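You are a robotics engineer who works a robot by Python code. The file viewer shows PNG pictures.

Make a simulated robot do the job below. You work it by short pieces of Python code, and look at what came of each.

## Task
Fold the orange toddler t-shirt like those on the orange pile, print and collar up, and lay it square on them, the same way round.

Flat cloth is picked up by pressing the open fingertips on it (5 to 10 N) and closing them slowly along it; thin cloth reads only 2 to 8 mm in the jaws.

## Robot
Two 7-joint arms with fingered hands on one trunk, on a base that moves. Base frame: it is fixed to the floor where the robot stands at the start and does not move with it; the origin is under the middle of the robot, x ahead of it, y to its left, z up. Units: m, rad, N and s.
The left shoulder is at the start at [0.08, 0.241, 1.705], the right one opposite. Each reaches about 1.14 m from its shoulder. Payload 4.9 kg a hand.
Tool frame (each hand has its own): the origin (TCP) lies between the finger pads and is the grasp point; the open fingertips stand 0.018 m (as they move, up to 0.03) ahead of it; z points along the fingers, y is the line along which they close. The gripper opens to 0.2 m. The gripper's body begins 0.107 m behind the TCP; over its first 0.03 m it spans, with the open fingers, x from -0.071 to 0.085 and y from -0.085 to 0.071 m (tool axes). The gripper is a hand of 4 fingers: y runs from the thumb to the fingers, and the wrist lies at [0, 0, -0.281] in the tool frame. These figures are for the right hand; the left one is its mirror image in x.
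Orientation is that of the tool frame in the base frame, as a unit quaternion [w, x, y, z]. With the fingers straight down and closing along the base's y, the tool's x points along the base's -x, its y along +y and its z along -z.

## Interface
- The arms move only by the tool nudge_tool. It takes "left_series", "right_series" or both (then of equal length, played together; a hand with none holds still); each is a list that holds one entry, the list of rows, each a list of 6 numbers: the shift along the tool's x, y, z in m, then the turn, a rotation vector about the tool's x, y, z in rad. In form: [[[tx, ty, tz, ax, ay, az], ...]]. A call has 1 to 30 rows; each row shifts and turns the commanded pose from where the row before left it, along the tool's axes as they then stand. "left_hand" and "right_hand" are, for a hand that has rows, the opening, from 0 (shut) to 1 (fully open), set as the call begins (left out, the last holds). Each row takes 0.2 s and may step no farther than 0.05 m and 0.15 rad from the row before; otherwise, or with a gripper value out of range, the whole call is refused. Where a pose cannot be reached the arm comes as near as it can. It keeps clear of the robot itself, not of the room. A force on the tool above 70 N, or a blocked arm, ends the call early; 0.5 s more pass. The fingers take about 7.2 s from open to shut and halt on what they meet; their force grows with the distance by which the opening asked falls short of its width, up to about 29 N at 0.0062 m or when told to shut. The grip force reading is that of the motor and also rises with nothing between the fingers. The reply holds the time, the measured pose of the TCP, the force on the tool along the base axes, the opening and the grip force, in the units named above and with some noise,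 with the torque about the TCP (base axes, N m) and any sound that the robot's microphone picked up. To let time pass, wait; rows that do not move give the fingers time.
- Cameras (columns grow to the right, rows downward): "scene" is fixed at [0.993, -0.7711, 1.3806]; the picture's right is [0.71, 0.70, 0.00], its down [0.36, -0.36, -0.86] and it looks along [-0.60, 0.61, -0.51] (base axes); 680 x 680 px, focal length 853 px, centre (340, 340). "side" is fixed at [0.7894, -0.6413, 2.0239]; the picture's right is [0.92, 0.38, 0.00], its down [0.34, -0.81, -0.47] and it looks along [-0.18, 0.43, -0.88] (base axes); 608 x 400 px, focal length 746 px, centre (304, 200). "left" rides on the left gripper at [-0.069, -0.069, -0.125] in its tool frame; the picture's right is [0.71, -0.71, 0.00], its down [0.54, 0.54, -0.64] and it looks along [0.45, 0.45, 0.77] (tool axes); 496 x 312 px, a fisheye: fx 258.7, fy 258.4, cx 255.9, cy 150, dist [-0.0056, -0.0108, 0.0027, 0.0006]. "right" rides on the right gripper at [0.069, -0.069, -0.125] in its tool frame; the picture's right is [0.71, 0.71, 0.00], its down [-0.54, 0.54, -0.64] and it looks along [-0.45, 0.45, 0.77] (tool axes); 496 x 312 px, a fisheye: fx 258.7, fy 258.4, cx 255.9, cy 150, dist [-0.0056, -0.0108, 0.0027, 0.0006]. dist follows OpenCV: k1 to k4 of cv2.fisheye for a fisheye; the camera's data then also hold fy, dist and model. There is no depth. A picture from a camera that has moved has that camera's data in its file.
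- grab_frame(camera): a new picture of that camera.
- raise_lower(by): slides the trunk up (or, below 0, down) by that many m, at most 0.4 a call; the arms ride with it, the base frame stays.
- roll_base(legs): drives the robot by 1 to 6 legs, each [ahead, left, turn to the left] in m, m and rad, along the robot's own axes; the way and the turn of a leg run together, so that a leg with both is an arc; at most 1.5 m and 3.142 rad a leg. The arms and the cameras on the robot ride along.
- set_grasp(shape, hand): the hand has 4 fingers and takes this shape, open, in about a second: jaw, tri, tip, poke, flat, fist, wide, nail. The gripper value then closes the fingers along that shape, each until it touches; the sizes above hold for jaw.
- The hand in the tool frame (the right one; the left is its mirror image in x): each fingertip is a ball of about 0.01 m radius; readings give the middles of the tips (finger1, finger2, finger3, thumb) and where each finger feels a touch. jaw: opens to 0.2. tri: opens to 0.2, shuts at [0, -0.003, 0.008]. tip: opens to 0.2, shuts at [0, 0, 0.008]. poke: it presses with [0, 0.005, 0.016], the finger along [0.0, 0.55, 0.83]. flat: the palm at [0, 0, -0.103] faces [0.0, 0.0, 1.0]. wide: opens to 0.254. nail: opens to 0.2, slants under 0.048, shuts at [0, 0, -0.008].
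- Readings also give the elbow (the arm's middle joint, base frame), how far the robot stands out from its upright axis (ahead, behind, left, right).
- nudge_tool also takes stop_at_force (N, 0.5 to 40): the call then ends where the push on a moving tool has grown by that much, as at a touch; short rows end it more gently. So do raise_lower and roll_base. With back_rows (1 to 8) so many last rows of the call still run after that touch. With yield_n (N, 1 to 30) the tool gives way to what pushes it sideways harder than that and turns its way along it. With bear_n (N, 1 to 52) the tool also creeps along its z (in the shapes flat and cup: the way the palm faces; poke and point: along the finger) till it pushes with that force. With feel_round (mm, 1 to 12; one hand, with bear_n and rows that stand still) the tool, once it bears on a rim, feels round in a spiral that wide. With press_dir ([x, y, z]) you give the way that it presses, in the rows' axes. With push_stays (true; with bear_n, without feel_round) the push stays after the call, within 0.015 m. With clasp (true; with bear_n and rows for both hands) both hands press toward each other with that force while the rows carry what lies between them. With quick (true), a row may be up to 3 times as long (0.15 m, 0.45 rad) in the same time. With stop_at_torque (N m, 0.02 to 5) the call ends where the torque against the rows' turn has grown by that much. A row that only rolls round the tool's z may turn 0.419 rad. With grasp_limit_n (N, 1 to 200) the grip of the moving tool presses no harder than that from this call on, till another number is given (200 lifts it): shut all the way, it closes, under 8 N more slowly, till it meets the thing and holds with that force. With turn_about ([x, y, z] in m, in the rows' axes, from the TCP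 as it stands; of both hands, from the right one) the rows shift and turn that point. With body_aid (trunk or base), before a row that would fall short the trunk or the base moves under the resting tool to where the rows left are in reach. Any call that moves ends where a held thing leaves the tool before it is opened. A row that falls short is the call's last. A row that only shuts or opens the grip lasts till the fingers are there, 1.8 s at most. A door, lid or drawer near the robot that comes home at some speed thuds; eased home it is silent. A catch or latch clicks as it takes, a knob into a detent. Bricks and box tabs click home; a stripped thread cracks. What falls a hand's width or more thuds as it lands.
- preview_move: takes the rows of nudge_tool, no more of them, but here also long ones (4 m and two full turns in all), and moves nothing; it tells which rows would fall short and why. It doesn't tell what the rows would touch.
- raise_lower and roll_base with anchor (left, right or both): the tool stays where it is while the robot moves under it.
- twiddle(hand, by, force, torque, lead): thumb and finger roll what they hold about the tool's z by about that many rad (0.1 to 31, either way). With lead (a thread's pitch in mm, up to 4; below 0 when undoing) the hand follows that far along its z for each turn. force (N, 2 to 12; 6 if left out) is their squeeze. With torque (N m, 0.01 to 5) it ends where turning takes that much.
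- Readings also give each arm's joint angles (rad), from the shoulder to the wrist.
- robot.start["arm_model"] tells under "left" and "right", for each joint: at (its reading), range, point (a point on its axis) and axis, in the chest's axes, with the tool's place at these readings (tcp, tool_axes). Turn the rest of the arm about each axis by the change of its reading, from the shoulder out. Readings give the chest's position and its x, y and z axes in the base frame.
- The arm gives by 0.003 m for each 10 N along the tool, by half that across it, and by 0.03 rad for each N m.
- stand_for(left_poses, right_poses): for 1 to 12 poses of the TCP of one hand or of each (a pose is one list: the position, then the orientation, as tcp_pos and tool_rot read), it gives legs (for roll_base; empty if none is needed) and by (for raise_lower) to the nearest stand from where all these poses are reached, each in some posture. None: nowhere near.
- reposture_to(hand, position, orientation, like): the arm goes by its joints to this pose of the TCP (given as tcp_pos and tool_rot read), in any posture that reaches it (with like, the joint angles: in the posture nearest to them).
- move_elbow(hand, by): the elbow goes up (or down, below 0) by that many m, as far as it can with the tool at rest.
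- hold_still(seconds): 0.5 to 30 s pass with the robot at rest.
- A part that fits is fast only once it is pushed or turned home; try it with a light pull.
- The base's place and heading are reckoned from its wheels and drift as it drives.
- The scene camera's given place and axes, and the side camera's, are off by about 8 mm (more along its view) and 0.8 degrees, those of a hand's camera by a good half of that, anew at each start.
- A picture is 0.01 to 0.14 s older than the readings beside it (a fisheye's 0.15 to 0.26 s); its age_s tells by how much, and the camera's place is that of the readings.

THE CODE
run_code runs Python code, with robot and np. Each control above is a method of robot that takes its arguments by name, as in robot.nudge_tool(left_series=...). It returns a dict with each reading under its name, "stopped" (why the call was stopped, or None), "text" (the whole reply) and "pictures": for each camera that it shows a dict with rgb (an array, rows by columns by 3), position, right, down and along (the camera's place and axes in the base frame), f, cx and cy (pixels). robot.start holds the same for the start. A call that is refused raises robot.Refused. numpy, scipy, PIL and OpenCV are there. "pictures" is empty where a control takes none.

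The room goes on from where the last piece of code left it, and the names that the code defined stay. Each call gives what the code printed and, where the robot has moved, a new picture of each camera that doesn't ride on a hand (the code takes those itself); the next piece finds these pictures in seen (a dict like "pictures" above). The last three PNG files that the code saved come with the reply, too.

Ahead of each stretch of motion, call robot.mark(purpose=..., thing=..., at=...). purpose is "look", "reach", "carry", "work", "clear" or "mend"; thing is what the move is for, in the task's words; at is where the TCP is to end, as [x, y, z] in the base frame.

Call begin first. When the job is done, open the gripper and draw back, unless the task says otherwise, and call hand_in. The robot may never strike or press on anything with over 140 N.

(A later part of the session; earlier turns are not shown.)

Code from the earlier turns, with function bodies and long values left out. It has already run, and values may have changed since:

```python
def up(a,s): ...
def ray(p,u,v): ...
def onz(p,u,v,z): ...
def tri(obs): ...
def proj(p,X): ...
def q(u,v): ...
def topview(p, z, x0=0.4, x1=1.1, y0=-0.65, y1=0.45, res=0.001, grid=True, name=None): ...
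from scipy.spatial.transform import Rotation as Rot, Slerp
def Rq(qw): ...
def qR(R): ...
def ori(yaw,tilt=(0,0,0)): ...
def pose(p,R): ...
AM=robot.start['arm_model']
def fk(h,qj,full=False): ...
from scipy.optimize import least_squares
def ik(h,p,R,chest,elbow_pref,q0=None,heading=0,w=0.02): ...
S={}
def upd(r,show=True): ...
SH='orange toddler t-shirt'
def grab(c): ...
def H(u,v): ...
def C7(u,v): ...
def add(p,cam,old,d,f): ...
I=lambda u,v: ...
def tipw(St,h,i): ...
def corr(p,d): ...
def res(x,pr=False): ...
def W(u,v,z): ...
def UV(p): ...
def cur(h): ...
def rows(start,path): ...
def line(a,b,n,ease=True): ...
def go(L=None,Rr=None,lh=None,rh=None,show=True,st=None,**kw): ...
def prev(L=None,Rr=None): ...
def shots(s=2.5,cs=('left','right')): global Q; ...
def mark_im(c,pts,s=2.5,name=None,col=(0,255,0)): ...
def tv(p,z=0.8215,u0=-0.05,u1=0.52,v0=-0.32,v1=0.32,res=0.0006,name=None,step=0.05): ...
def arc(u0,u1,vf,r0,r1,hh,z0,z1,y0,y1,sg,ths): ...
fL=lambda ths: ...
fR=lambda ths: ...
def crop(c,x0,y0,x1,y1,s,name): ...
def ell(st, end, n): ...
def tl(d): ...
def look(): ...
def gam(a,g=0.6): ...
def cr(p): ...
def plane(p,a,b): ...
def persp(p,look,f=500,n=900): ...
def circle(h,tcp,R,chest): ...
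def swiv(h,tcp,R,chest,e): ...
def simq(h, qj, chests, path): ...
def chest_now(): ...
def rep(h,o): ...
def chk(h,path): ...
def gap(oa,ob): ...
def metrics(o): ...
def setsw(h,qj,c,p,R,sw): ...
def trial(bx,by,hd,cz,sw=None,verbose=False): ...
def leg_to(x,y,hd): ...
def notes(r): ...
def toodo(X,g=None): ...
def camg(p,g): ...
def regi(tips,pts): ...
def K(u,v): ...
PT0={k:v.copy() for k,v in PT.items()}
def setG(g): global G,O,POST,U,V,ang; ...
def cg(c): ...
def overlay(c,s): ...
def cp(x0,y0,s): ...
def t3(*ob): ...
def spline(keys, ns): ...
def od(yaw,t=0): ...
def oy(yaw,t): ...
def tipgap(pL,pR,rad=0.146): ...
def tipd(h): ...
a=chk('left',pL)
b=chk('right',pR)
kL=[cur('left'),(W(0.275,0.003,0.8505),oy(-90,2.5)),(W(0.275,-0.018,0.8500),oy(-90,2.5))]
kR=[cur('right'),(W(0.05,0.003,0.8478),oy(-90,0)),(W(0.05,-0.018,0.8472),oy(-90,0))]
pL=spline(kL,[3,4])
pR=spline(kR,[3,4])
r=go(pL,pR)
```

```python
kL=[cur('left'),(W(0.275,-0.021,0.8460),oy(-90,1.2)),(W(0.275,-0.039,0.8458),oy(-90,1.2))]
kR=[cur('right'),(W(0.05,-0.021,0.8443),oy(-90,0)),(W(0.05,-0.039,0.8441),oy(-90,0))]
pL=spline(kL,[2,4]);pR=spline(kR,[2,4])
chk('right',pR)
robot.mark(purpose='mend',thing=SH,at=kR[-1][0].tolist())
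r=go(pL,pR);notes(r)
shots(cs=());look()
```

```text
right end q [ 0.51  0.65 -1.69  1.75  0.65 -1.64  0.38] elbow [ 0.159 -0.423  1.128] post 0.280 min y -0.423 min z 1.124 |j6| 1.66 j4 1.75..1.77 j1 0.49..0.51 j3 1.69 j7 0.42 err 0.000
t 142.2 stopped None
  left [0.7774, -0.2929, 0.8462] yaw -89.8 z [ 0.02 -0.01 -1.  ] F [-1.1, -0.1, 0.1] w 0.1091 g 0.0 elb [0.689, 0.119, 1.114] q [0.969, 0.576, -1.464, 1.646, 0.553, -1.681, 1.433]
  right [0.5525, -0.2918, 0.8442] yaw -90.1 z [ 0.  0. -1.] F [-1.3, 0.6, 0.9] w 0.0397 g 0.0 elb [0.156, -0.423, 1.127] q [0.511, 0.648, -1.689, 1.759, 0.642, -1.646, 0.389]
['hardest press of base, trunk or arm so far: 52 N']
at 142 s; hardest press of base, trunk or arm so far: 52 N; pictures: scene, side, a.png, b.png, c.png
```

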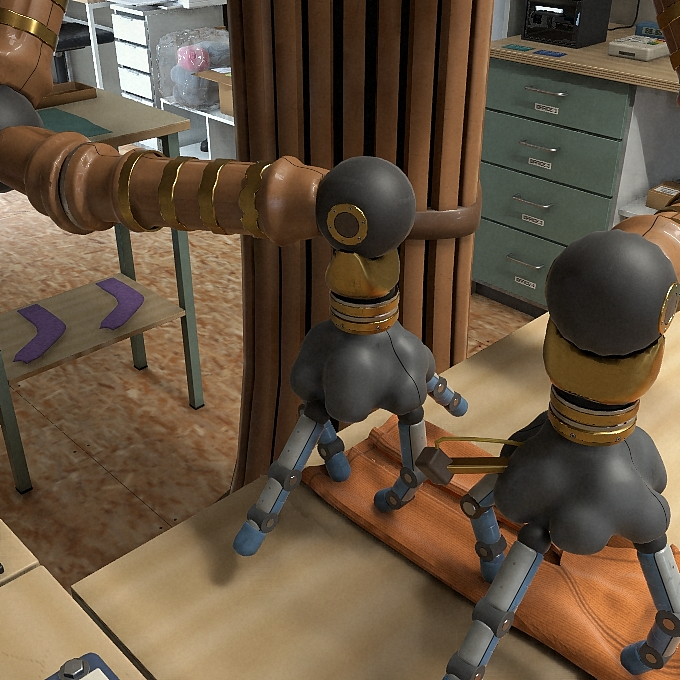

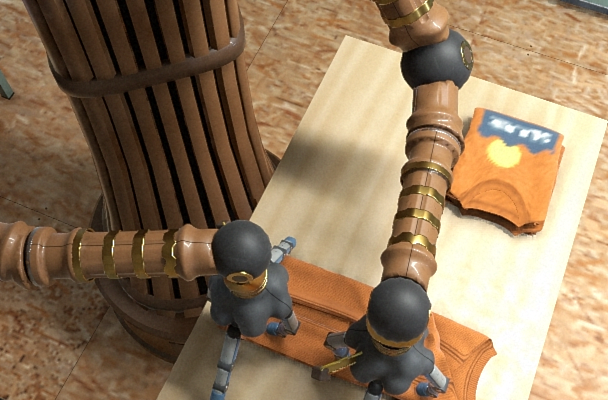

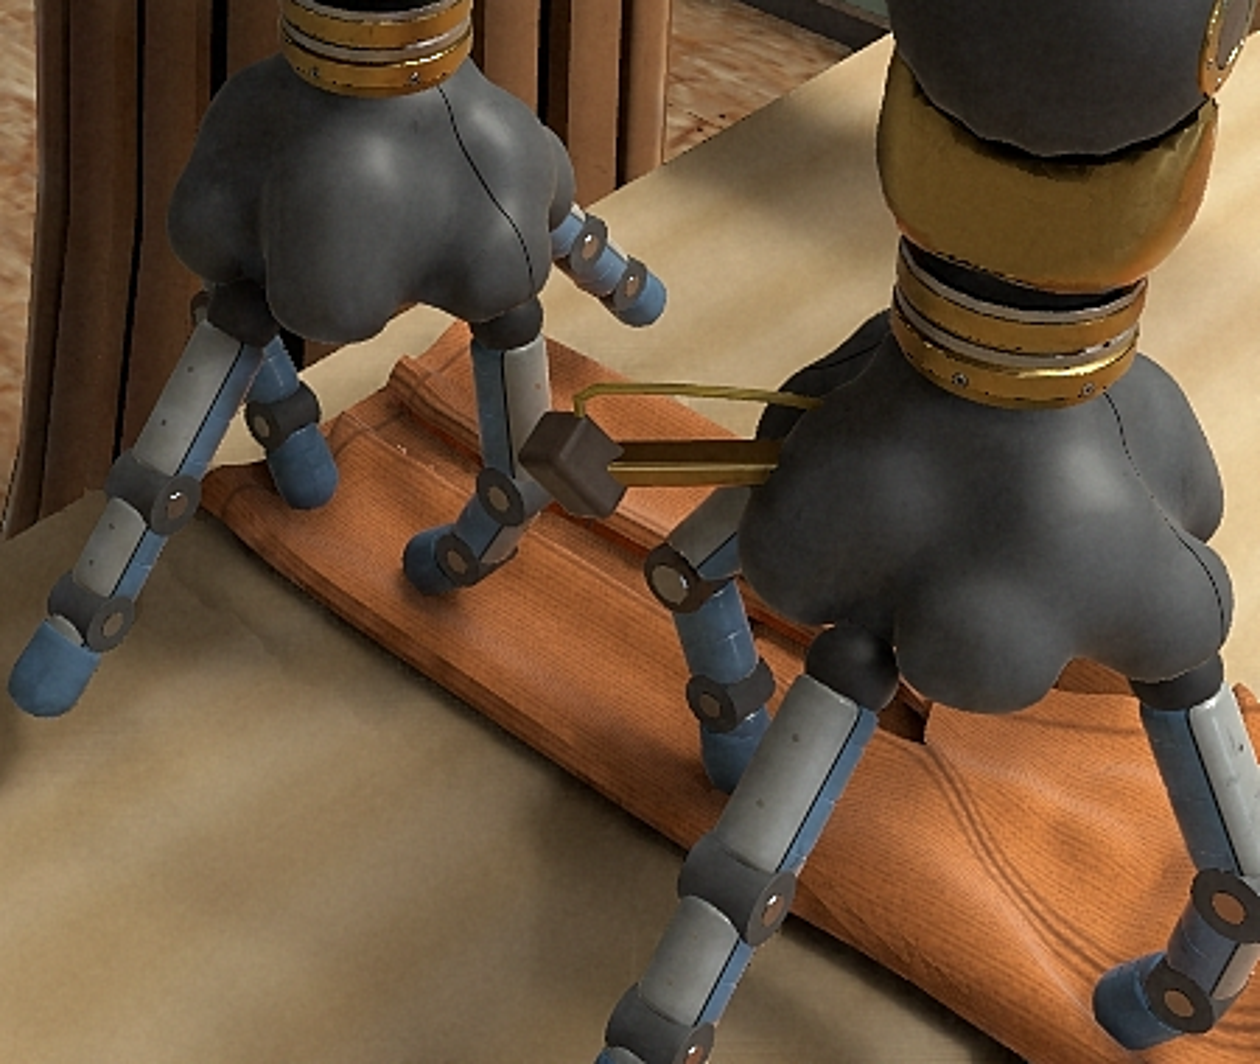

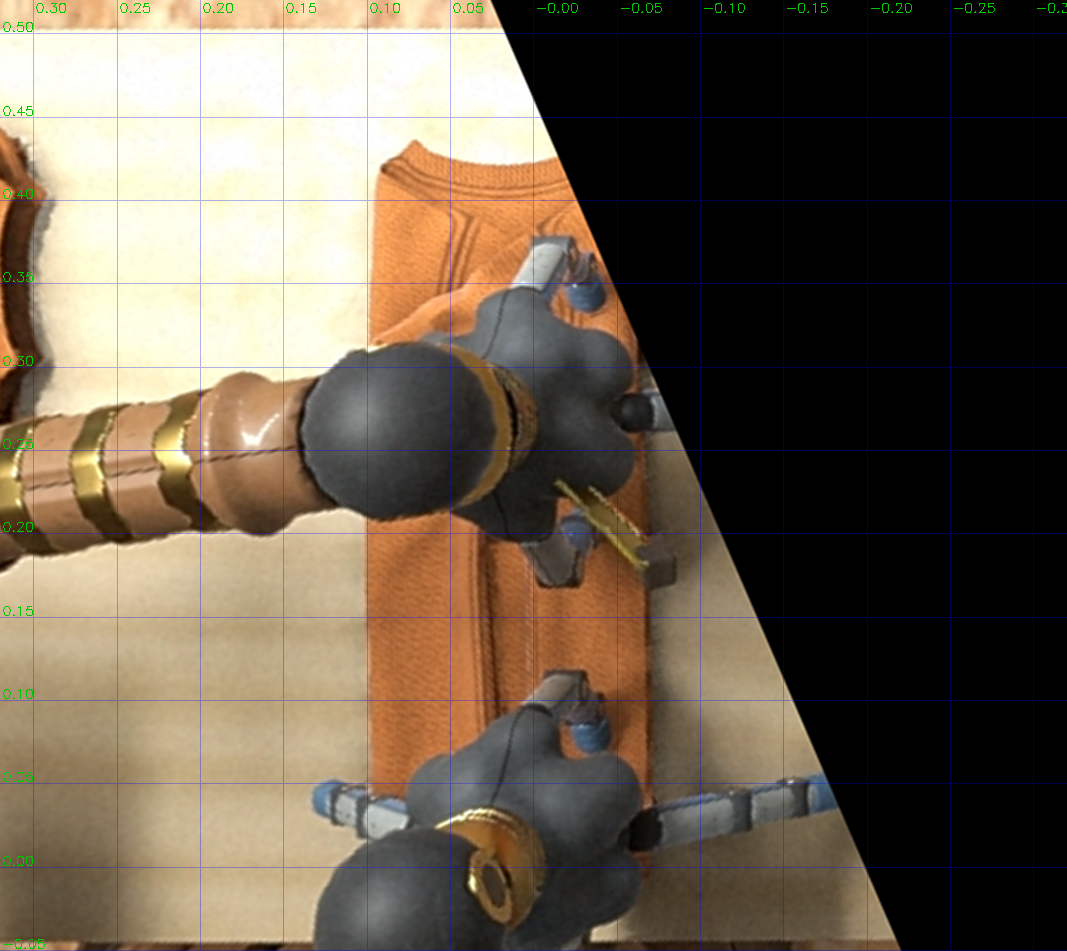

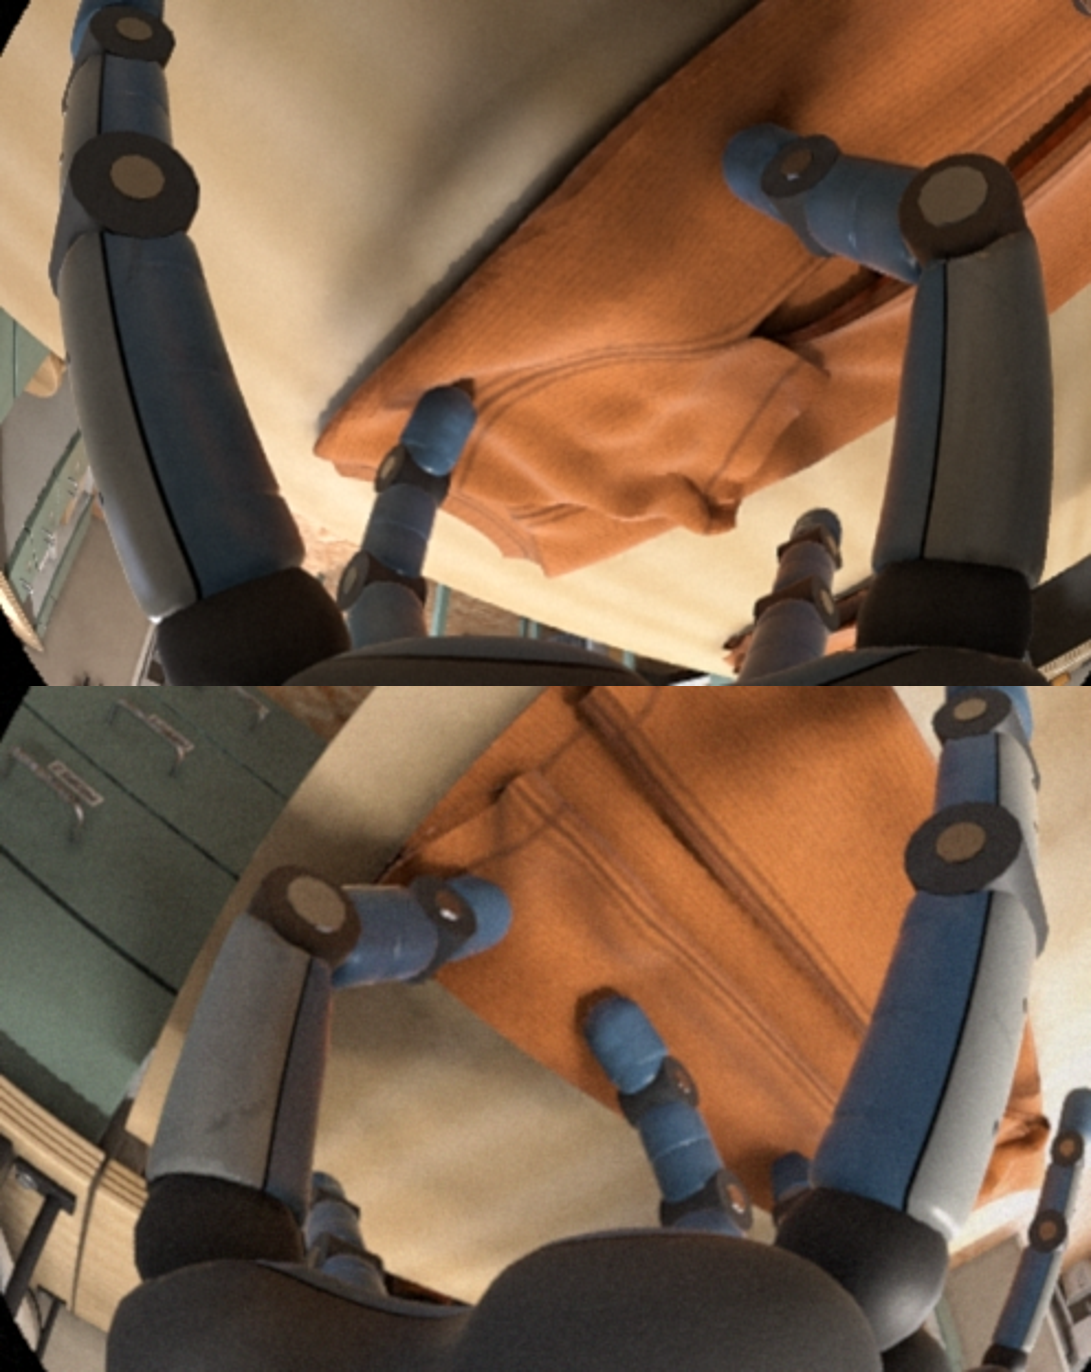

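```python
kL=[cur('left'),(W(0.272,-0.039,0.8432),oy(-90,1.2)),(W(0.245,-0.039,0.8430),oy(-90,1.2))]
kR=[cur('right'),(W(0.047,-0.039,0.8420),oy(-90,0)),(W(0.020,-0.039,0.8420),oy(-90,0))]
pL=spline(kL,[1,4]);pR=spline(kR,[1,4])
chk('right',pR);chk('left',pL)
chk('right',line(cur('right'),(W(-0.025,-0.039,0.842),oy(-90,0)),6));chk('left',line(cur('left'),(W(0.2,-0.039,0.843),oy(-90,0)),6))
robot.mark(purpose='work',thing=SH,at=W(-0.02,-0.039,0.842).tolist())
r=go(pL,pR);notes(r)
shots(cs=());look()
```

```text
right end q [ 0.62  0.64 -1.78  1.82  0.63 -1.65  0.38] elbow [ 0.129 -0.424  1.123] post 0.280 min y -0.424 min z 1.123 |j6| 1.65 j4 1.75..1.82 j1 0.52..0.62 j3 1.78 j7 0.38 err 0.000
left end q [ 0.97  0.54 -1.5   1.67  0.53 -1.7   1.47] elbow [0.679 0.117 1.106] post 0.455 min y 0.115 min z 1.106 |j6| 1.70 j4 1.63..1.67 j1 0.95..0.97 j3 1.50 j7 1.47 err 0.000
right end q [ 0.79  0.64 -1.92  1.93  0.6  -1.65  0.39] elbow [ 0.085 -0.428  1.122] post 0.280 min y -0.428 min z 1.122 |j6| 1.66 j4 1.75..1.93 j1 0.52..0.79 j3 1.92 j7 0.39 err 0.000
left end q [ 0.98  0.5  -1.54  1.73  0.5  -1.73  1.51] elbow [0.66  0.119 1.094] post 0.430 min y 0.116 min z 1.094 |j6| 1.73 j4 1.63..1.73 j1 0.95..0.98 j3 1.54 j7 1.51 err 0.000
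t 143.6 stopped None
  left [0.7471, -0.2915, 0.8433] yaw -90.4 z [ 0.03 -0.   -1.  ] F [0.3, -1.8, 0.0] w 0.1094 g 0.0 elb [0.674, 0.121, 1.104] q [0.984, 0.538, -1.499, 1.691, 0.515, -1.703, 1.457]
  right [0.5216, -0.2919, 0.8426] yaw -90.2 z [ 0. -0. -1.] F [2.9, 0.7, 2.6] w 0.039 g 0.1 elb [0.126, -0.424, 1.122] q [0.623, 0.635, -1.78, 1.833, 0.614, -1.658, 0.391]
['hardest press of base, trunk or arm so far: 52 N']
at 144 s; hardest press of base, trunk or arm so far: 52 N; pictures: scene, side, a.png, b.png, c.png
```

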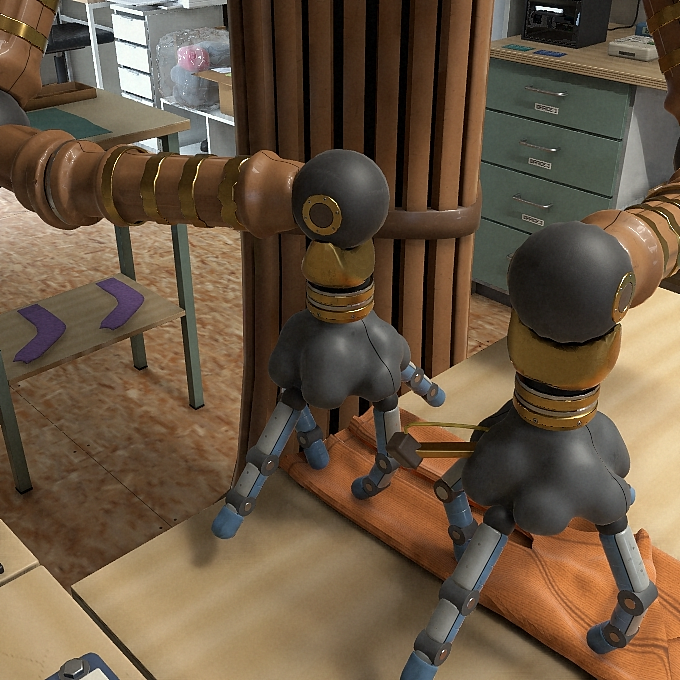

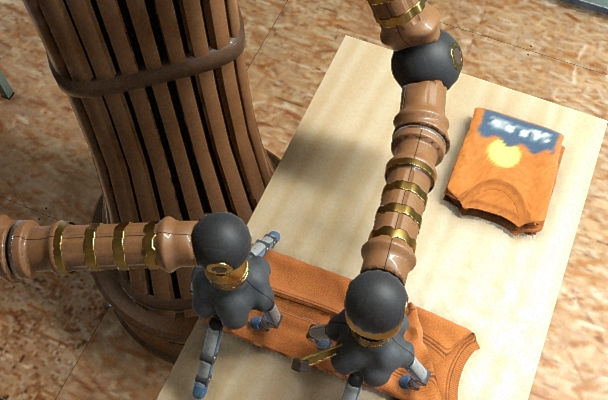

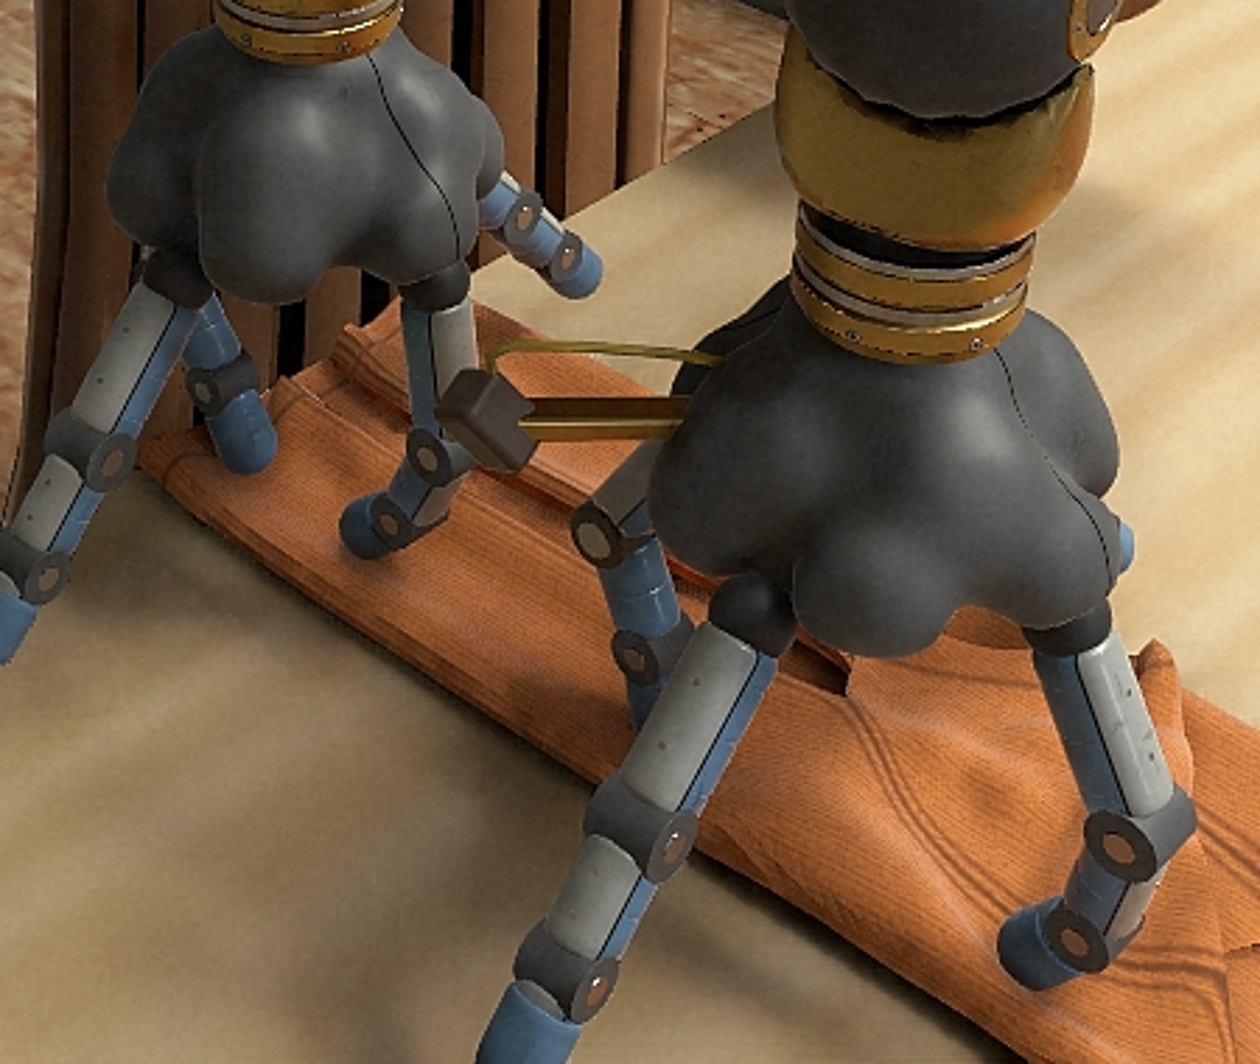

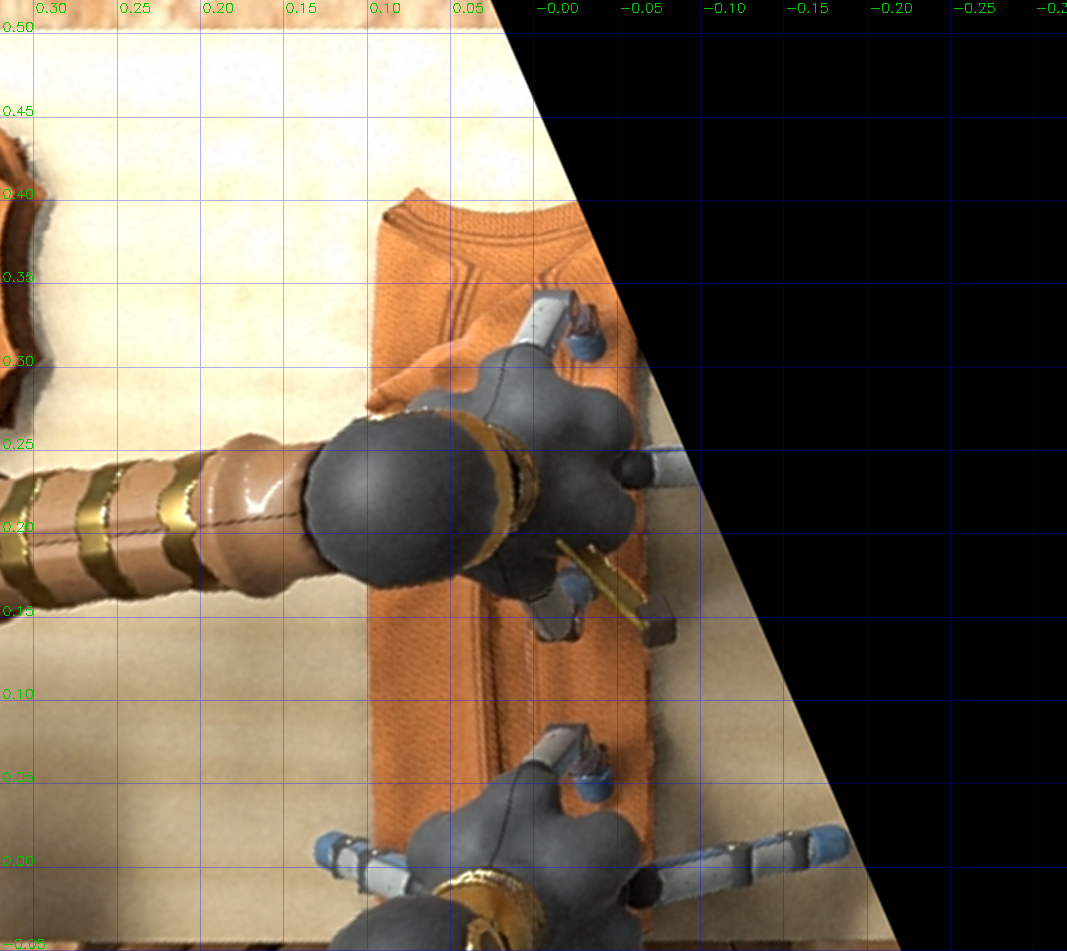

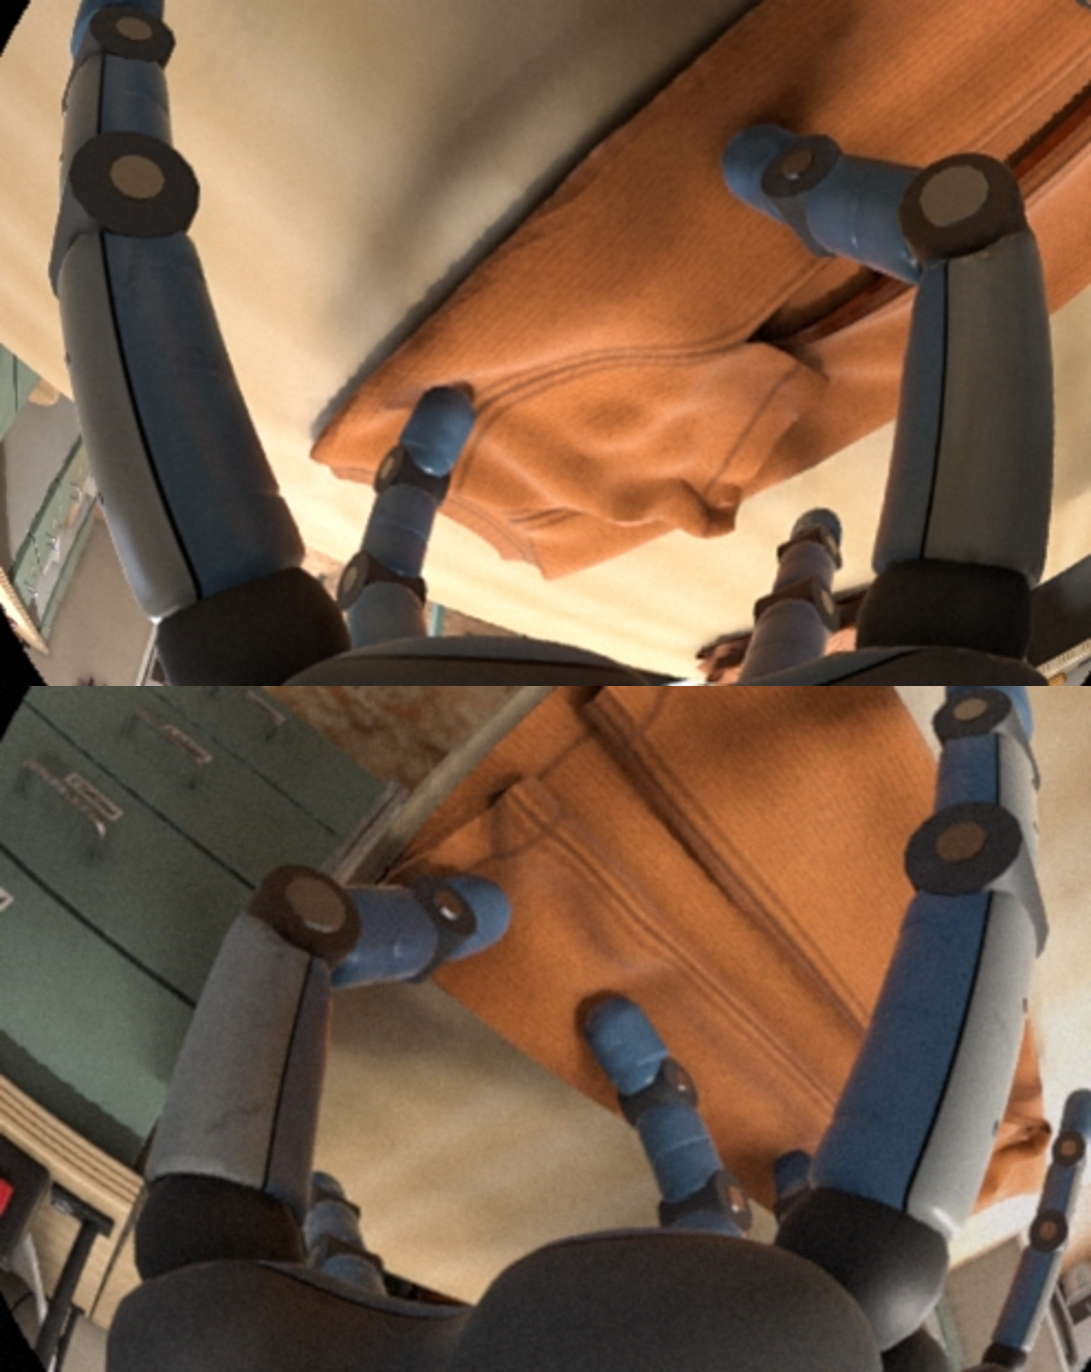

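```python
print(np.round(AM['left']['range'],2).tolist(),np.round(AM['right']['range'],2).tolist())
print(chest_now())
print({k:v for k,v in S.items() if k not in('text','pictures')})
print(PT0)
```

```text
[[-1.87, 1.87], [-1.15, 2.16], [-2.57, 2.57], [0.03, 2.57], [-2.86, 2.86], [-2.01, 2.01], [-3.0, 3.0]] [[-1.87, 1.87], [-1.15, 2.16], [-2.57, 2.57], [0.03, 2.57], [-2.86, 2.86], [-2.01, 2.01], [-3.0, 3.0]]
(array([0.2063, 0.0425, 1.4867]), -50.41670918347548)
{'stopped': None, 't': 143.6, 'left_tcp_pos': [0.7471, -0.2915, 0.8433], 'left_tool_rot': [0.009, 0.71, 0.705, 0.009], 'left_wrist_force': [0.3, -1.8, 0.0], 'left_ft_torque': [0.26, -0.15, 0.13], 'left_width': 0.1094, 'left_grasp_force': 0.0, 'left_shape': 'tip', 'left_fingertips': [[-0.1457, -0.0005, -0.0134], [0.0, 0.0647, 0.0086], [0.1446, -0.0003, -0.0123], [0.0, -0.0642, 0.008]], 'left_joint angles': [0.984, 0.538, -1.499, 1.691, 0.515, -1.703, 1.457], 'left_elbow': [0.674, 0.121, 1.104], 'right_tcp_pos': [0.5216, -0.2919, 0.8426], 'right_tool_rot': [0.002, 0.708, 0.706, 0.0], 'right_wrist_force': [2.9, 0.7, 2.6], 'right_ft_torque': [-0.13, 0.42, 0.14], 'right_width': 0.039, 'right_grasp_force': 0.1, 'right_shape': 'tip', 'right_fingertips': [[0.1458, 0.001, -0.0133], [0.0, 0.0293, 0.0093], [-0.1433, -0.0004, -0.0113], [-0.0001, -0.0297, 0.0077]], 'right_joint angles': [0.623, 0.635, -1.78, 1.833, 0.614, -1.658, 0.391], 'right_elbow': [0.126, -0.424, 1.122], 'trunk travel left (down, up)': [-0.504, 0.336], 'robot x, y, heading': [0.2056, 0.0445, -0.873], 'stands out': [0.74, 0.3, 0.5, 0.43], 'chest position': [0.2063, 0.0425, 1.4867], 'chest axes': [[0.6372, -0.7707, -0.0034], [0.7707, 0.6372, -0.0005], [0.0025, -0.0023, 1.0]], "left joints allow a turn about the tool's z of": [5.061, -1.92], "right joints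 allow a turn about the tool's z of": [3.142, -4.189], 'left_mean force': [-2.03, -0.52, 8.36], 'right_mean force': [-1.87, -3.14, 8.45], 'the right forearm leant on something, up to 22 N': '', 'stops so far': 3, 'stopped in row 2 (right hand)': 'the arm was blocked (forearm on something outside); the commanded pose is now the measured one', 'right hand out of reach, approached as far as the arm can': 'row 1', 'stopped (right hand)': 'the arm was blocked; the commanded pose is now the measured one', 'the right forearm leant on something, up to 69 N': '', 'hardest press of base, trunk or arm so far': '52 N', 'stopped in leg 1': 'the robot was blocked (no touch is felt but through what it carries); the commanded pose is now the measured one', 'the right forearm leant on something, up to 17 N': '', 'left_touch': [None, [-0.0002, 0.0256, 0.0193], None, None]}
{'hemL': array([ 0.49977803, -0.08162434,  0.8210539 ]), 'hemR': array([ 0.49284026, -0.41371495,  0.82167237]), 'nL': array([ 0.9452696 , -0.2036838 ,  0.82108441]), 'nR': array([ 0.94480218, -0.3136692 ,  0.82078702]), 'pCf': array([0.907581  , 0.03819595, 0.85048953]), 'pCn': array([0.80650215, 0.03299518, 0.85772791]), 'pFf': array([0.93447406, 0.25258324, 0.8563718 ]), 'pFn': array([0.76662535, 0.25208905, 0.85626446]), 'pLf': array([0.90492985, 0.02866701, 0.83297816]), 'pLn': array([0.80924245, 0.04117013, 0.82139249]), 'pitL': array([ 0.76156393, -0.08521106,  0.82101212]), 'pitR': array([ 0.75444841, -0.42310827,  0.82137467]), 'sLl': array([ 0.74729283, -0.04942901,  0.82280969]), 'sLt': array([0.83873872, 0.00484335, 0.82160015]), 'sRl': array([ 0.73991564, -0.45974815,  0.82188362]), 'sRt': array([ 0.82818784, -0.51531953,  0.82152569]), 'tFL': array([1.0134822 , 0.3463161 , 0.81836379]), 'tFR': array([ 0.99060852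, -0.56269754,  0.81836841]), 'tNL': array([0.46496347, 0.35811312, 0.8183091 ]), 'tNR': array([ 0.44494415, -0.55035624,  0.81829453])}
at 144 s; hardest press of base, trunk or arm so far: 52 N; pictures: none, as the robot has not moved
```

```python
def swq(h,p,R,c,swd,q0):
    # joints for pose with elbow swivel angle swd (0=down, + outward)
    Rh=Rot.from_euler('z',c[1],degrees=True)
    pc=Rh.inv().apply(np.array(p)-c[0]);Rc=(Rh.inv()*R).as_matrix()
    sh=np.array(AM[h]['point'][1]);wr=pc+Rc@[0,0,-0.281]
    d=np.linalg.norm(wr-sh);n=(wr-sh)/d;a=(0.449**2-0.415**2+d*d)/(2*d);rr=np.sqrt(max(0.449**2-a*a,0))
    dn=np.array([0,0,-1.]);dn-=n*(dn@n);dn/=np.linalg.norm(dn);o=np.cross(dn,n)*(-1 if h=='left' else 1)
    e=sh+a*n+rr*(np.cos(np.radians(swd))*dn+np.sin(np.radians(swd))*o)
    def f(q):
        t,T,pts,ax=fk(h,q,True);return np.r_[t-pc,0.3*Rot.from_matrix(Rc@T.T).as_rotvec(),0.1*(pts[3]-e)]
    s_=least_squares(f,q0);t,T,pts,ax=fk(h,s_.x,True)
    return s_.x,Rh.apply(pts[3])+c[0],d
C=chest_now()
for nm,p,R in [('now',cur('left')[0],cur('left')[1]),('sand45',W(-0.066,0.0145,0.82),oy(-90,45)),('end',W(0.335,0.0145,0.86),oy(-90,-40)),('nose',W(0.15,0.0145,0.84),oy(-90,40)),('pile',np.array([0.853,0.24,0.88]),oy(0,-45))]:
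    print(nm);q0=np.array(S['left_joint angles'])
    for sw in(60,40,20,0,-20,-40,-60,-80,-100,-120):
        q,e,d=swq('left',p,R,C,sw,q0);q0=q
        print('  ',sw,q.round(2),e.round(2),round(d,2))
```

```text
now
   60 [ 0.95  0.81 -1.74  1.67  0.77 -1.53  1.69] [0.76 0.12 1.17] 0.64
   40 [ 0.97  0.56 -1.51  1.67  0.54 -1.69  1.48] [0.68 0.12 1.11] 0.64
   20 [ 0.83  0.32 -1.14  1.67  0.27 -1.8   1.23] [0.6  0.09 1.07] 0.64
   0 [-0.08  0.17 -0.01  1.67 -0.02 -1.83  0.95] [0.51 0.04 1.05] 0.64
   -20 [-1.    0.31  1.13  1.67 -0.31 -1.78  0.68] [ 0.43 -0.02  1.07] 0.64
   -40 [-1.14  0.56  1.51  1.67 -0.57 -1.67  0.44] [ 0.38 -0.09  1.11] 0.64
   -60 [-1.12  0.8   1.74  1.67 -0.8  -1.5   0.23] [ 0.35 -0.17  1.17] 0.64
   -80 [-1.04  1.05  1.94  1.67 -0.99 -1.29  0.06] [ 0.35 -0.23  1.25] 0.64
   -100 [-0.92  1.27  2.13  1.67 -1.17 -1.05 -0.08] [ 0.38 -0.28  1.33] 0.64
   -120 [-0.76  1.46  2.34  1.67 -1.33 -0.8  -0.18] [ 0.44 -0.3   1.41] 0.64
sand45
   60 [ 0.07  0.71 -2.04  1.68  0.38 -2.1   2.77] [ 0.61 -0.09  1.14] 0.64
   40 [ 0.25  0.48 -1.95  1.68 -0.01 -2.15  2.46] [ 0.58 -0.01  1.08] 0.64
   20 [ 0.5   0.25 -1.94  1.68 -0.4  -2.1   2.15] [0.52 0.07 1.05] 0.64
   0 [ 1.99  0.06 -3.18  1.68 -0.74 -1.95  1.9 ] [0.43 0.13 1.04] 0.64
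   -20 [ 3.41  0.25 -4.34  1.68 -1.01 -1.74  1.72] [0.34 0.16 1.05] 0.64
   -40 [ 3.66  0.49 -4.34  1.68 -1.24 -1.5   1.6 ] [0.25 0.17 1.08] 0.64
   -60 [ 3.84  0.72 -4.24  1.68 -1.45 -1.24  1.54] [0.16 0.15 1.14] 0.64
   -80 [ 4.02  0.93 -4.12  1.68 -1.67 -0.97  1.53] [0.1  0.11 1.2 ] 0.64
   -100 [ 4.2   1.13 -3.97  1.68 -1.95 -0.71  1.62] [0.06 0.04 1.27] 0.64
   -120 [ 4.4   1.3  -3.79  1.68 -2.4  -0.49  1.89] [ 0.06 -0.04  1.33] 0.64
end
   60 [ 0.82  0.86 -1.36  0.94  1.46 -1.71  0.98] [0.78 0.08 1.2 ] 0.8
   40 [ 0.74  0.72 -0.99  0.94  1.14 -1.87  0.94] [0.75 0.06 1.17] 0.8
   20 [ 0.56  0.62 -0.54  0.95  0.8  -2.    0.84] [0.71 0.03 1.14] 0.8
   0 [ 0.3   0.58 -0.    0.95  0.42 -2.1   0.69] [ 0.68 -0.01  1.14] 0.8
   -20 [ 0.04  0.62  0.53  0.95  0.01 -2.13  0.5 ] [ 0.65 -0.06  1.14] 0.8
   -40 [-0.14  0.72  0.98  0.95 -0.39 -2.1   0.31] [ 0.63 -0.11  1.17] 0.8
   -60 [-0.22  0.86  1.36  0.95 -0.77 -2.01  0.15] [ 0.63 -0.15  1.2 ] 0.8
   -80 [-0.23  1.01  1.68  0.95 -1.12 -1.88  0.05] [ 0.65 -0.18  1.25] 0.8
   -100 [-0.19  1.16  1.97  0.95 -1.44 -1.72  0.  ] [ 0.67 -0.2   1.3 ] 0.8
   -120 [-0.11  1.29  2.26  0.95 -1.75 -1.56  0.01] [ 0.7  -0.2   1.34] 0.8
nose
   60 [ 0.78  0.75 -2.16  1.88  0.09 -1.9   2.25] [0.73 0.08 1.15] 0.57
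   40 [ 1.03  0.52 -2.14  1.88 -0.2  -1.88  1.95] [0.65 0.13 1.09] 0.57
   20 [ 1.43  0.3  -2.29  1.88 -0.47 -1.79  1.66] [0.55 0.17 1.05] 0.57
   0 [ 2.53  0.17 -3.14  1.88 -0.7  -1.62  1.42] [0.44 0.17 1.04] 0.57
   -20 [ 3.63  0.3  -3.99  1.88 -0.88 -1.42  1.21] [0.33 0.15 1.05] 0.57
   -40 [ 4.03  0.53 -4.15  1.88 -1.03 -1.18  1.04] [0.24 0.1  1.09] 0.57
   -60 [ 4.28  0.75 -4.13  1.88 -1.14 -0.92  0.88] [0.17 0.03 1.15] 0.57
   -80 [ 4.49  0.97 -4.04  1.88 -1.22 -0.65  0.73] [ 0.14 -0.05  1.21] 0.57
   -100 [ 4.69  1.18 -3.92  1.88 -1.25 -0.38  0.53] [ 0.15 -0.13  1.29] 0.57
   -120 [ 4.91  1.35 -3.76  1.88 -0.84 -0.11 -0.08] [ 0.19 -0.21  1.36] 0.57
pile
   60 [ 2.57  0.77 -1.8   1.62  1.54 -1.42  1.55] [0.45 0.45 1.16] 0.65
   40 [ 2.62  0.53 -1.59  1.62  1.31 -1.68  1.51] [0.45 0.37 1.1 ] 0.65
   20 [ 2.53  0.29 -1.26  1.62  1.05 -1.93  1.41] [0.47 0.28 1.06] 0.65
   0 [ 1.53  0.12 -0.03  1.62  0.74 -2.13  1.23] [0.52 0.2  1.05] 0.65
   -20 [ 0.49  0.28  1.25  1.63  0.35 -2.27  0.95] [0.58 0.12 1.06] 0.65
   -40 [ 0.4   0.52  1.59  1.63 -0.11 -2.3   0.6 ] [0.66 0.07 1.1 ] 0.65
   -60 [ 0.45  0.76  1.8   1.63 -0.55 -2.21  0.28] [0.73 0.05 1.16] 0.65
   -80 [ 0.55  1.    1.99  1.63 -0.9  -2.04  0.05] [0.8  0.06 1.23] 0.65
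   -100 [ 0.68  1.21  2.18  1.63 -1.18 -1.81 -0.09] [0.85 0.09 1.31] 0.65
   -120 [ 0.85  1.39  2.38  1.63 -1.42 -1.56 -0.16] [0.88 0.15 1.38] 0.65
at 144 s; hardest press of base, trunk or arm so far: 52 N; pictures: none, as the robot has not moved
```

```python
VC=0.0145
def foldpath(t0,tm,t1,uend=0.335):
    keys=[(W(-0.064,VC,0.822),oy(-90,t0)),(W(-0.035,VC,0.89),oy(-90,t0-3)),(W(0.05,VC,0.975),oy(-90,(t0+tm)/2)),(W(0.15,VC,1.0),oy(-90,tm)),(W(0.26,VC,0.95),oy(-90,(tm+t1)/2)),(W(uend,VC,0.868),oy(-90,t1))]
    return keys[0],spline(keys,[3,4,4,4,5])
pre=spline([cur('right'),(W(-0.025,-0.039,0.842),oy(-90,0)),(W(-0.035,-0.03,0.88),oy(-90,10)),(W(-0.09,0.0,0.86),oy(-90,35)),(W(-0.064,VC,0.822),oy(-90,45))],[4,3,5,4])
def cpose(x,y,hd,dz=0): return (np.array([x,y,1.4867+dz]),hd)
for nm,c in [('now',C),('now-.08',(C[0]-[0,0,0.08],C[1])),('now-.15',(C[0]-[0,0,0.15],C[1])),('-25',cpose(0.22,0.08,-25)),('-10',cpose(0.22,0.15,-10))]:
    for t1 in(0,-20,-35):
        o0=simq('right',S['right_joint angles'],C,[cur('right')]+pre)
        cs=[(C[0]*(1-t)+c[0]*t,C[1]*(1-t)+c[1]*t) for t in np.linspace(0,1,12)]
        o1=simq('right',o0[-1][0],cs,[pre[-1]]*12)
        k0,pp=foldpath(45,20,t1)
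        o=simq('right',o1[-1][0],c,pp);print(nm,t1,end=' ');rep('right',o0+o1+o)
print(o0[-1][0].round(2),o0[-1][1].round(2))
```

```text
now 0 right end q [-0.5   0.96 -0.99  0.65  0.78 -1.39  0.16] elbow [ 0.437 -0.275  1.252] post 0.289 min y -0.437 min z 1.068 |j6| 1.74 j4 0.65..2.31 j1 -0.50..1.52 j3 2.74 j7 0.64 err 0.000
now -20 right end q [-0.78  1.18 -0.97  0.09  0.99 -1.5   0.02] elbow [ 0.494 -0.173  1.339] post 0.285 min y -0.437 min z 1.068 |j6| 1.76 j4 -0.80..2.31 j1 -1.14..1.52 j3 2.74 j7 0.64 err 0.135
now -35 right end q [-0.82  1.24  3.05  0.13  3.26 -1.74 -0.09] elbow [ 0.48  -0.194  1.306] post 0.282 min y -0.437 min z 1.068 |j6| 1.80 j4 -3.42..2.31 j1 -2.24..1.52 j3 3.05 j7 1.41 err 1.272
now-.08 0 right end q [-0.41  0.98 -1.    0.89  0.78 -1.57  0.24] elbow [ 0.43  -0.31   1.179] post 0.267 min y -0.437 min z 0.998 |j6| 1.88 j4 0.89..2.46 j1 -0.41..1.52 j3 2.74 j7 0.64 err 0.000
now-.08 -20 right end q [-0.53  1.11 -0.98  0.61  0.9  -1.75  0.2 ] elbow [ 0.468 -0.277  1.231] post 0.263 min y -0.437 min z 0.998 |j6| 1.89 j4 -0.07..2.46 j1 -0.82..1.52 j3 2.74 j7 0.64 err 0.047
now-.08 -35 right end q [-1.09  1.46 -1.02 -0.66  1.02 -1.6  -0.35] elbow [ 0.5   -0.039  1.379] post 0.262 min y -0.437 min z 0.998 |j6| 2.41 j4 -0.66..2.46 j1 -1.09..1.52 j3 2.74 j7 0.80 err 0.333
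now-.15 0 right end q [-0.37  1.03 -1.    1.01  0.82 -1.69  0.3 ] elbow [ 0.433 -0.329  1.128] post 0.245 min y -0.437 min z 0.940 |j6| 1.97 j4 1.01..2.58 j1 -0.37..1.52 j3 2.74 j7 0.64 err 0.000
now-.15 -20 right end q [-0.71  1.28 -0.98  0.22  0.95 -1.75  0.02] elbow [ 0.505 -0.207  1.231] post 0.242 min y -0.437 min z 0.940 |j6| 1.98 j4 0.22..2.58 j1 -0.71..1.52 j3 2.74 j7 0.64 err 0.025
now-.15 -35 right end q [ 0.18  0.75 -0.98  2.32  1.03 -2.61  0.96] elbow [ 0.259 -0.43   1.027] post 0.240 min y -0.437 min z 0.940 |j6| 2.61 j4 0.63..2.58 j1 -0.54..1.52 j3 2.74 j7 0.96 err 0.428
-25 0 right end q [ 0.37  0.84 -1.38  1.29  0.82 -1.52  0.43] elbow [ 0.451 -0.384  1.196] post 0.210 min y -0.481 min z 1.121 |j6| 1.67 j4 1.29..2.49 j1 0.37..2.07 j3 2.93 j7 0.88 err 0.000
-25 -20 right end q [ 0.04  0.98 -1.27  0.76  1.05 -1.67  0.25] elbow [ 0.542 -0.308  1.251] post 0.206 min y -0.481 min z 1.121 |j6| 1.76 j4 0.76..2.49 j1 0.04..2.07 j3 2.93 j7 0.88 err 0.000
-25 -35 right end q [-0.03  1.03 -1.25  0.62  1.12 -1.82  0.24] elbow [ 0.561 -0.287  1.269] post 0.204 min y -0.481 min z 1.121 |j6| 1.83 j4 0.39..2.49 j1 -0.15..2.07 j3 2.93 j7 0.88 err 0.039
-10 0 right end q [ 0.82  1.23 -1.98  1.48  1.24 -1.16  0.63] elbow [ 0.512 -0.426  1.325] post 0.126 min y -0.531 min z 1.121 |j6| 1.66 j4 1.48..2.52 j1 0.63..2.38 j3 2.88 j7 1.02 err 0.000
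-10 -20 right end q [ 0.58  1.22 -1.93  1.07  1.56 -1.43  0.38] elbow [ 0.583 -0.353  1.323] post 0.123 min y -0.531 min z 1.121 |j6| 1.66 j4 1.07..2.52 j1 0.58..2.38 j3 2.88 j7 1.02 err 0.000
-10 -35 right end q [ 0.27  1.16 -1.91  0.5   1.72 -1.66  0.09] elbow [ 0.635 -0.236  1.298] post 0.120 min y -0.531 min z 1.121 |j6| 1.66 j4 0.50..2.52 j1 0.27..2.38 j3 2.88 j7 1.02 err 0.000
[ 1.52  0.78 -2.74  2.1  -0.15 -0.66  0.64] [-0.13 -0.38  1.14]
at 144 s; hardest press of base, trunk or arm so far: 52 N; pictures: none, as the robot has not moved
```

```python
kR=[cur('right'),(W(-0.023,-0.039,0.8430),oy(-90,0)),(W(-0.026,-0.038,0.872),oy(-90,2)),(W(-0.072,-0.012,0.89),oy(-90,22)),(W(-0.112,VC,0.856),oy(-90,45))]
kL=[cur('left'),(W(0.202,-0.039,0.8434),oy(-90,1.2)),(W(0.199,-0.038,0.875),oy(-90,2)),(W(0.205,0.09,0.915),oy(-90,8)),(W(0.22,0.30,0.92),oy(-90,15))]
ns=[6,2,4,7]
pR=spline(kR,ns);pL=spline(kL,ns)
oR=chk('right',pR);oL=chk('left',pL);print(gap(oL,oR),min(tipgap(pL,pR)))
print(np.round([np.linalg.norm(r_[:3]) for r_ in rows(cur('left'),pL)],3),np.round([np.linalg.norm(r_[3:]) for r_ in rows(cur('right'),pR)],3))
prev(pL,pR)
k0,pp=foldpath(45,20,-10,0.31)
ext=pR+[k0]+pp
prev(None,[ext[i] for i in [5,7,11,18,19,22,26,30,34,39]])
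o=simq('right',oR[-1][0],C,[k0]+pp);rep('right',o);print(gap([oL[-1]]*len(o),o),min(tipgap([pL[-1]]*len(pp),pp)))
```

```text
right end q [ 1.59  0.9  -2.81  2.23 -0.19 -0.67  0.67] elbow [-0.176 -0.382  1.18 ] post 0.291 min y -0.439 min z 1.122 |j6| 1.68 j4 1.82..2.32 j1 0.63..1.59 j3 2.81 j7 0.67 err 0.000
left end q [ 2.05  1.   -2.4   2.44  0.34 -1.58  1.52] elbow [0.608 0.459 1.217] post 0.424 min y 0.118 min z 1.090 |j6| 1.89 j4 1.67..2.44 j1 0.97..2.05 j3 2.40 j7 1.54 err 0.000
0.218 0.224
[0.011 0.009 0.008 0.007 0.005 0.003 0.013 0.019 0.02  0.036 0.043 0.038
 0.031 0.031 0.03  0.03  0.03  0.029 0.029] [0.001 0.001 0.001 0.001 0.001 0.001 0.017 0.017 0.087 0.087 0.087 0.087
 0.057 0.057 0.057 0.057 0.057 0.057 0.057]
every row is in reach
left fingertips at the last pose, as now bent (base frame): [[0.719, -0.1, 0.932], [0.787, 0.046, 0.929], [0.719, 0.191, 0.932], [0.661, 0.046, 0.895]]
right fingertips at the last pose, as now bent (base frame): [[0.382, -0.092, 0.864], [0.418, -0.238, 0.871], [0.383, -0.381, 0.863], [0.375, -0.238, 0.828]]
right hand would fall short: row 9, 10 (row 9: the arm would meet the other arm; short by 0.122 m and 0.262 rad; the last pose is in reach with the trunk moved by -0.3 m; with body_aid the robot looks for a place from which the rows are in reach)
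right fingertips at the last pose, as now bent (base frame): [[0.815, -0.094, 0.88], [0.841, -0.24, 0.854], [0.814, -0.383, 0.878], [0.782, -0.24, 0.865]]
right end q [-0.71  1.11 -0.95  0.19  0.88 -1.4  -0.01] elbow [ 0.481 -0.204  1.31 ] post 0.285 min y -0.406 min z 1.070 |j6| 1.74 j4 0.19..2.31 j1 -0.71..1.51 j3 2.73 j7 0.65 err 0.001
0.27 0.043
at 144 s; hardest press of base, trunk or arm so far: 52 N; pictures: scene, side
```

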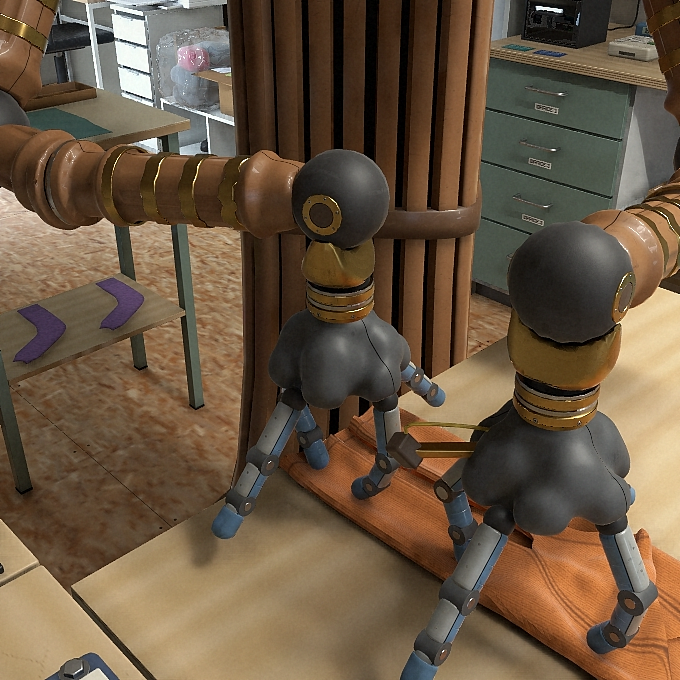

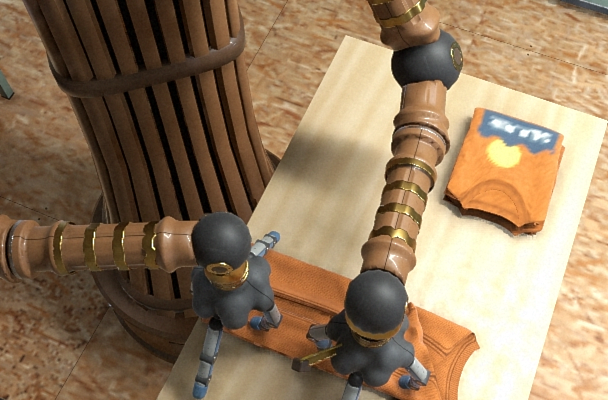

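```python
kR=[cur('right'),(W(-0.023,-0.039,0.8430),oy(-90,0)),(W(-0.026,-0.038,0.872),oy(-90,2)),(W(-0.072,-0.012,0.89),oy(-90,22)),(W(-0.110,VC,0.858),oy(-90,43))]
kL=[cur('left'),(W(0.202,-0.039,0.8434),oy(-90,1.2)),(W(0.200,-0.038,0.875),oy(-90,2)),(W(0.235,0.085,0.93),oy(-86,8)),(W(0.31,0.315,0.965),oy(-78,15))]
pR=spline(kR,ns);pL=spline(kL,ns)
oR=chk('right',pR);oL=chk('left',pL);print(gap(oL,oR),min(tipgap(pL,pR)))
k0,pp=foldpath(45,20,-10,0.28)
o=simq('right',oR[-1][0],C,[k0]+pp);rep('right',o);print(gap([oL[-1]]*len(o),o),min(tipgap([pL[-1]]*len(pp),pp)))
assert max(np.linalg.norm(r_[:3]) for r_ in rows(cur('left'),pL))<0.05
t=robot.preview_move(left_series=[rows(cur('left'),pL)],right_series=[rows(cur('right'),pR)])['text'];print(t[:60]);assert 'every row is in reach' in t
robot.mark(purpose='work',thing=SH,at=kR[1][0].tolist())
r=go(pL[:8],pR[:8],show=False);notes(r)
robot.mark(purpose='reach',thing=SH,at=kR[-1][0].tolist())
r=go(pL[8:],pR[8:]);notes(r)
shots(cs=());look()
```

```text
right end q [ 1.55  0.9  -2.78  2.24 -0.15 -0.73  0.66] elbow [-0.167 -0.391  1.179] post 0.291 min y -0.439 min z 1.122 |j6| 1.68 j4 1.82..2.32 j1 0.63..1.55 j3 2.78 j7 0.66 err 0.000
left end q [ 2.08  0.86 -2.08  2.37  0.48 -1.75  1.43] elbow [0.595 0.43  1.18 ] post 0.425 min y 0.118 min z 1.092 |j6| 1.92 j4 1.67..2.37 j1 0.97..2.08 j3 2.08 j7 1.56 err 0.000
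0.218 0.223
right end q [-0.48  0.95 -1.01  0.69  0.81 -1.57  0.18] elbow [ 0.431 -0.282  1.246] post 0.284 min y -0.406 min z 1.070 |j6| 1.74 j4 0.69..2.31 j1 -0.48..1.51 j3 2.73 j7 0.65 err 0.000
0.285 0.078
every row is in reach
left fingertips at the last pose, as n
['hardest press of base, trunk or arm so far: 52 N']
t 148.2 stopped None
  left [0.7792, -0.0385, 0.9572] yaw -81.8 z [ 0.21  0.03 -0.98] F [-1.4, -0.2, -1.1] w 0.1101 g 0.0 elb [0.742, 0.368, 1.247] q [1.627, 1.054, -2.077, 2.323, 0.658, -1.66, 1.836]
  right [0.4071, -0.2495, 0.8831] yaw -90.2 z [ 0.54  0.   -0.84] F [0.0, 1.1, -1.2] w 0.0387 g 0.1 elb [-0.076, -0.486, 1.201] q [1.182, 0.962, -2.564, 2.328, 0.068, -1.038, 0.801]
['right hand out of reach, approached as far as the arm can: row 8 (row 8: joint 3 at its end (1 is at the shoulder); short by 0.005 m and 0.035 rad)', 'hardest press of base, trunk or arm so far: 52 N']
at 148 s; hardest press of base, trunk or arm so far: 52 N; pictures: scene, side, a.png, b.png, c.png
```

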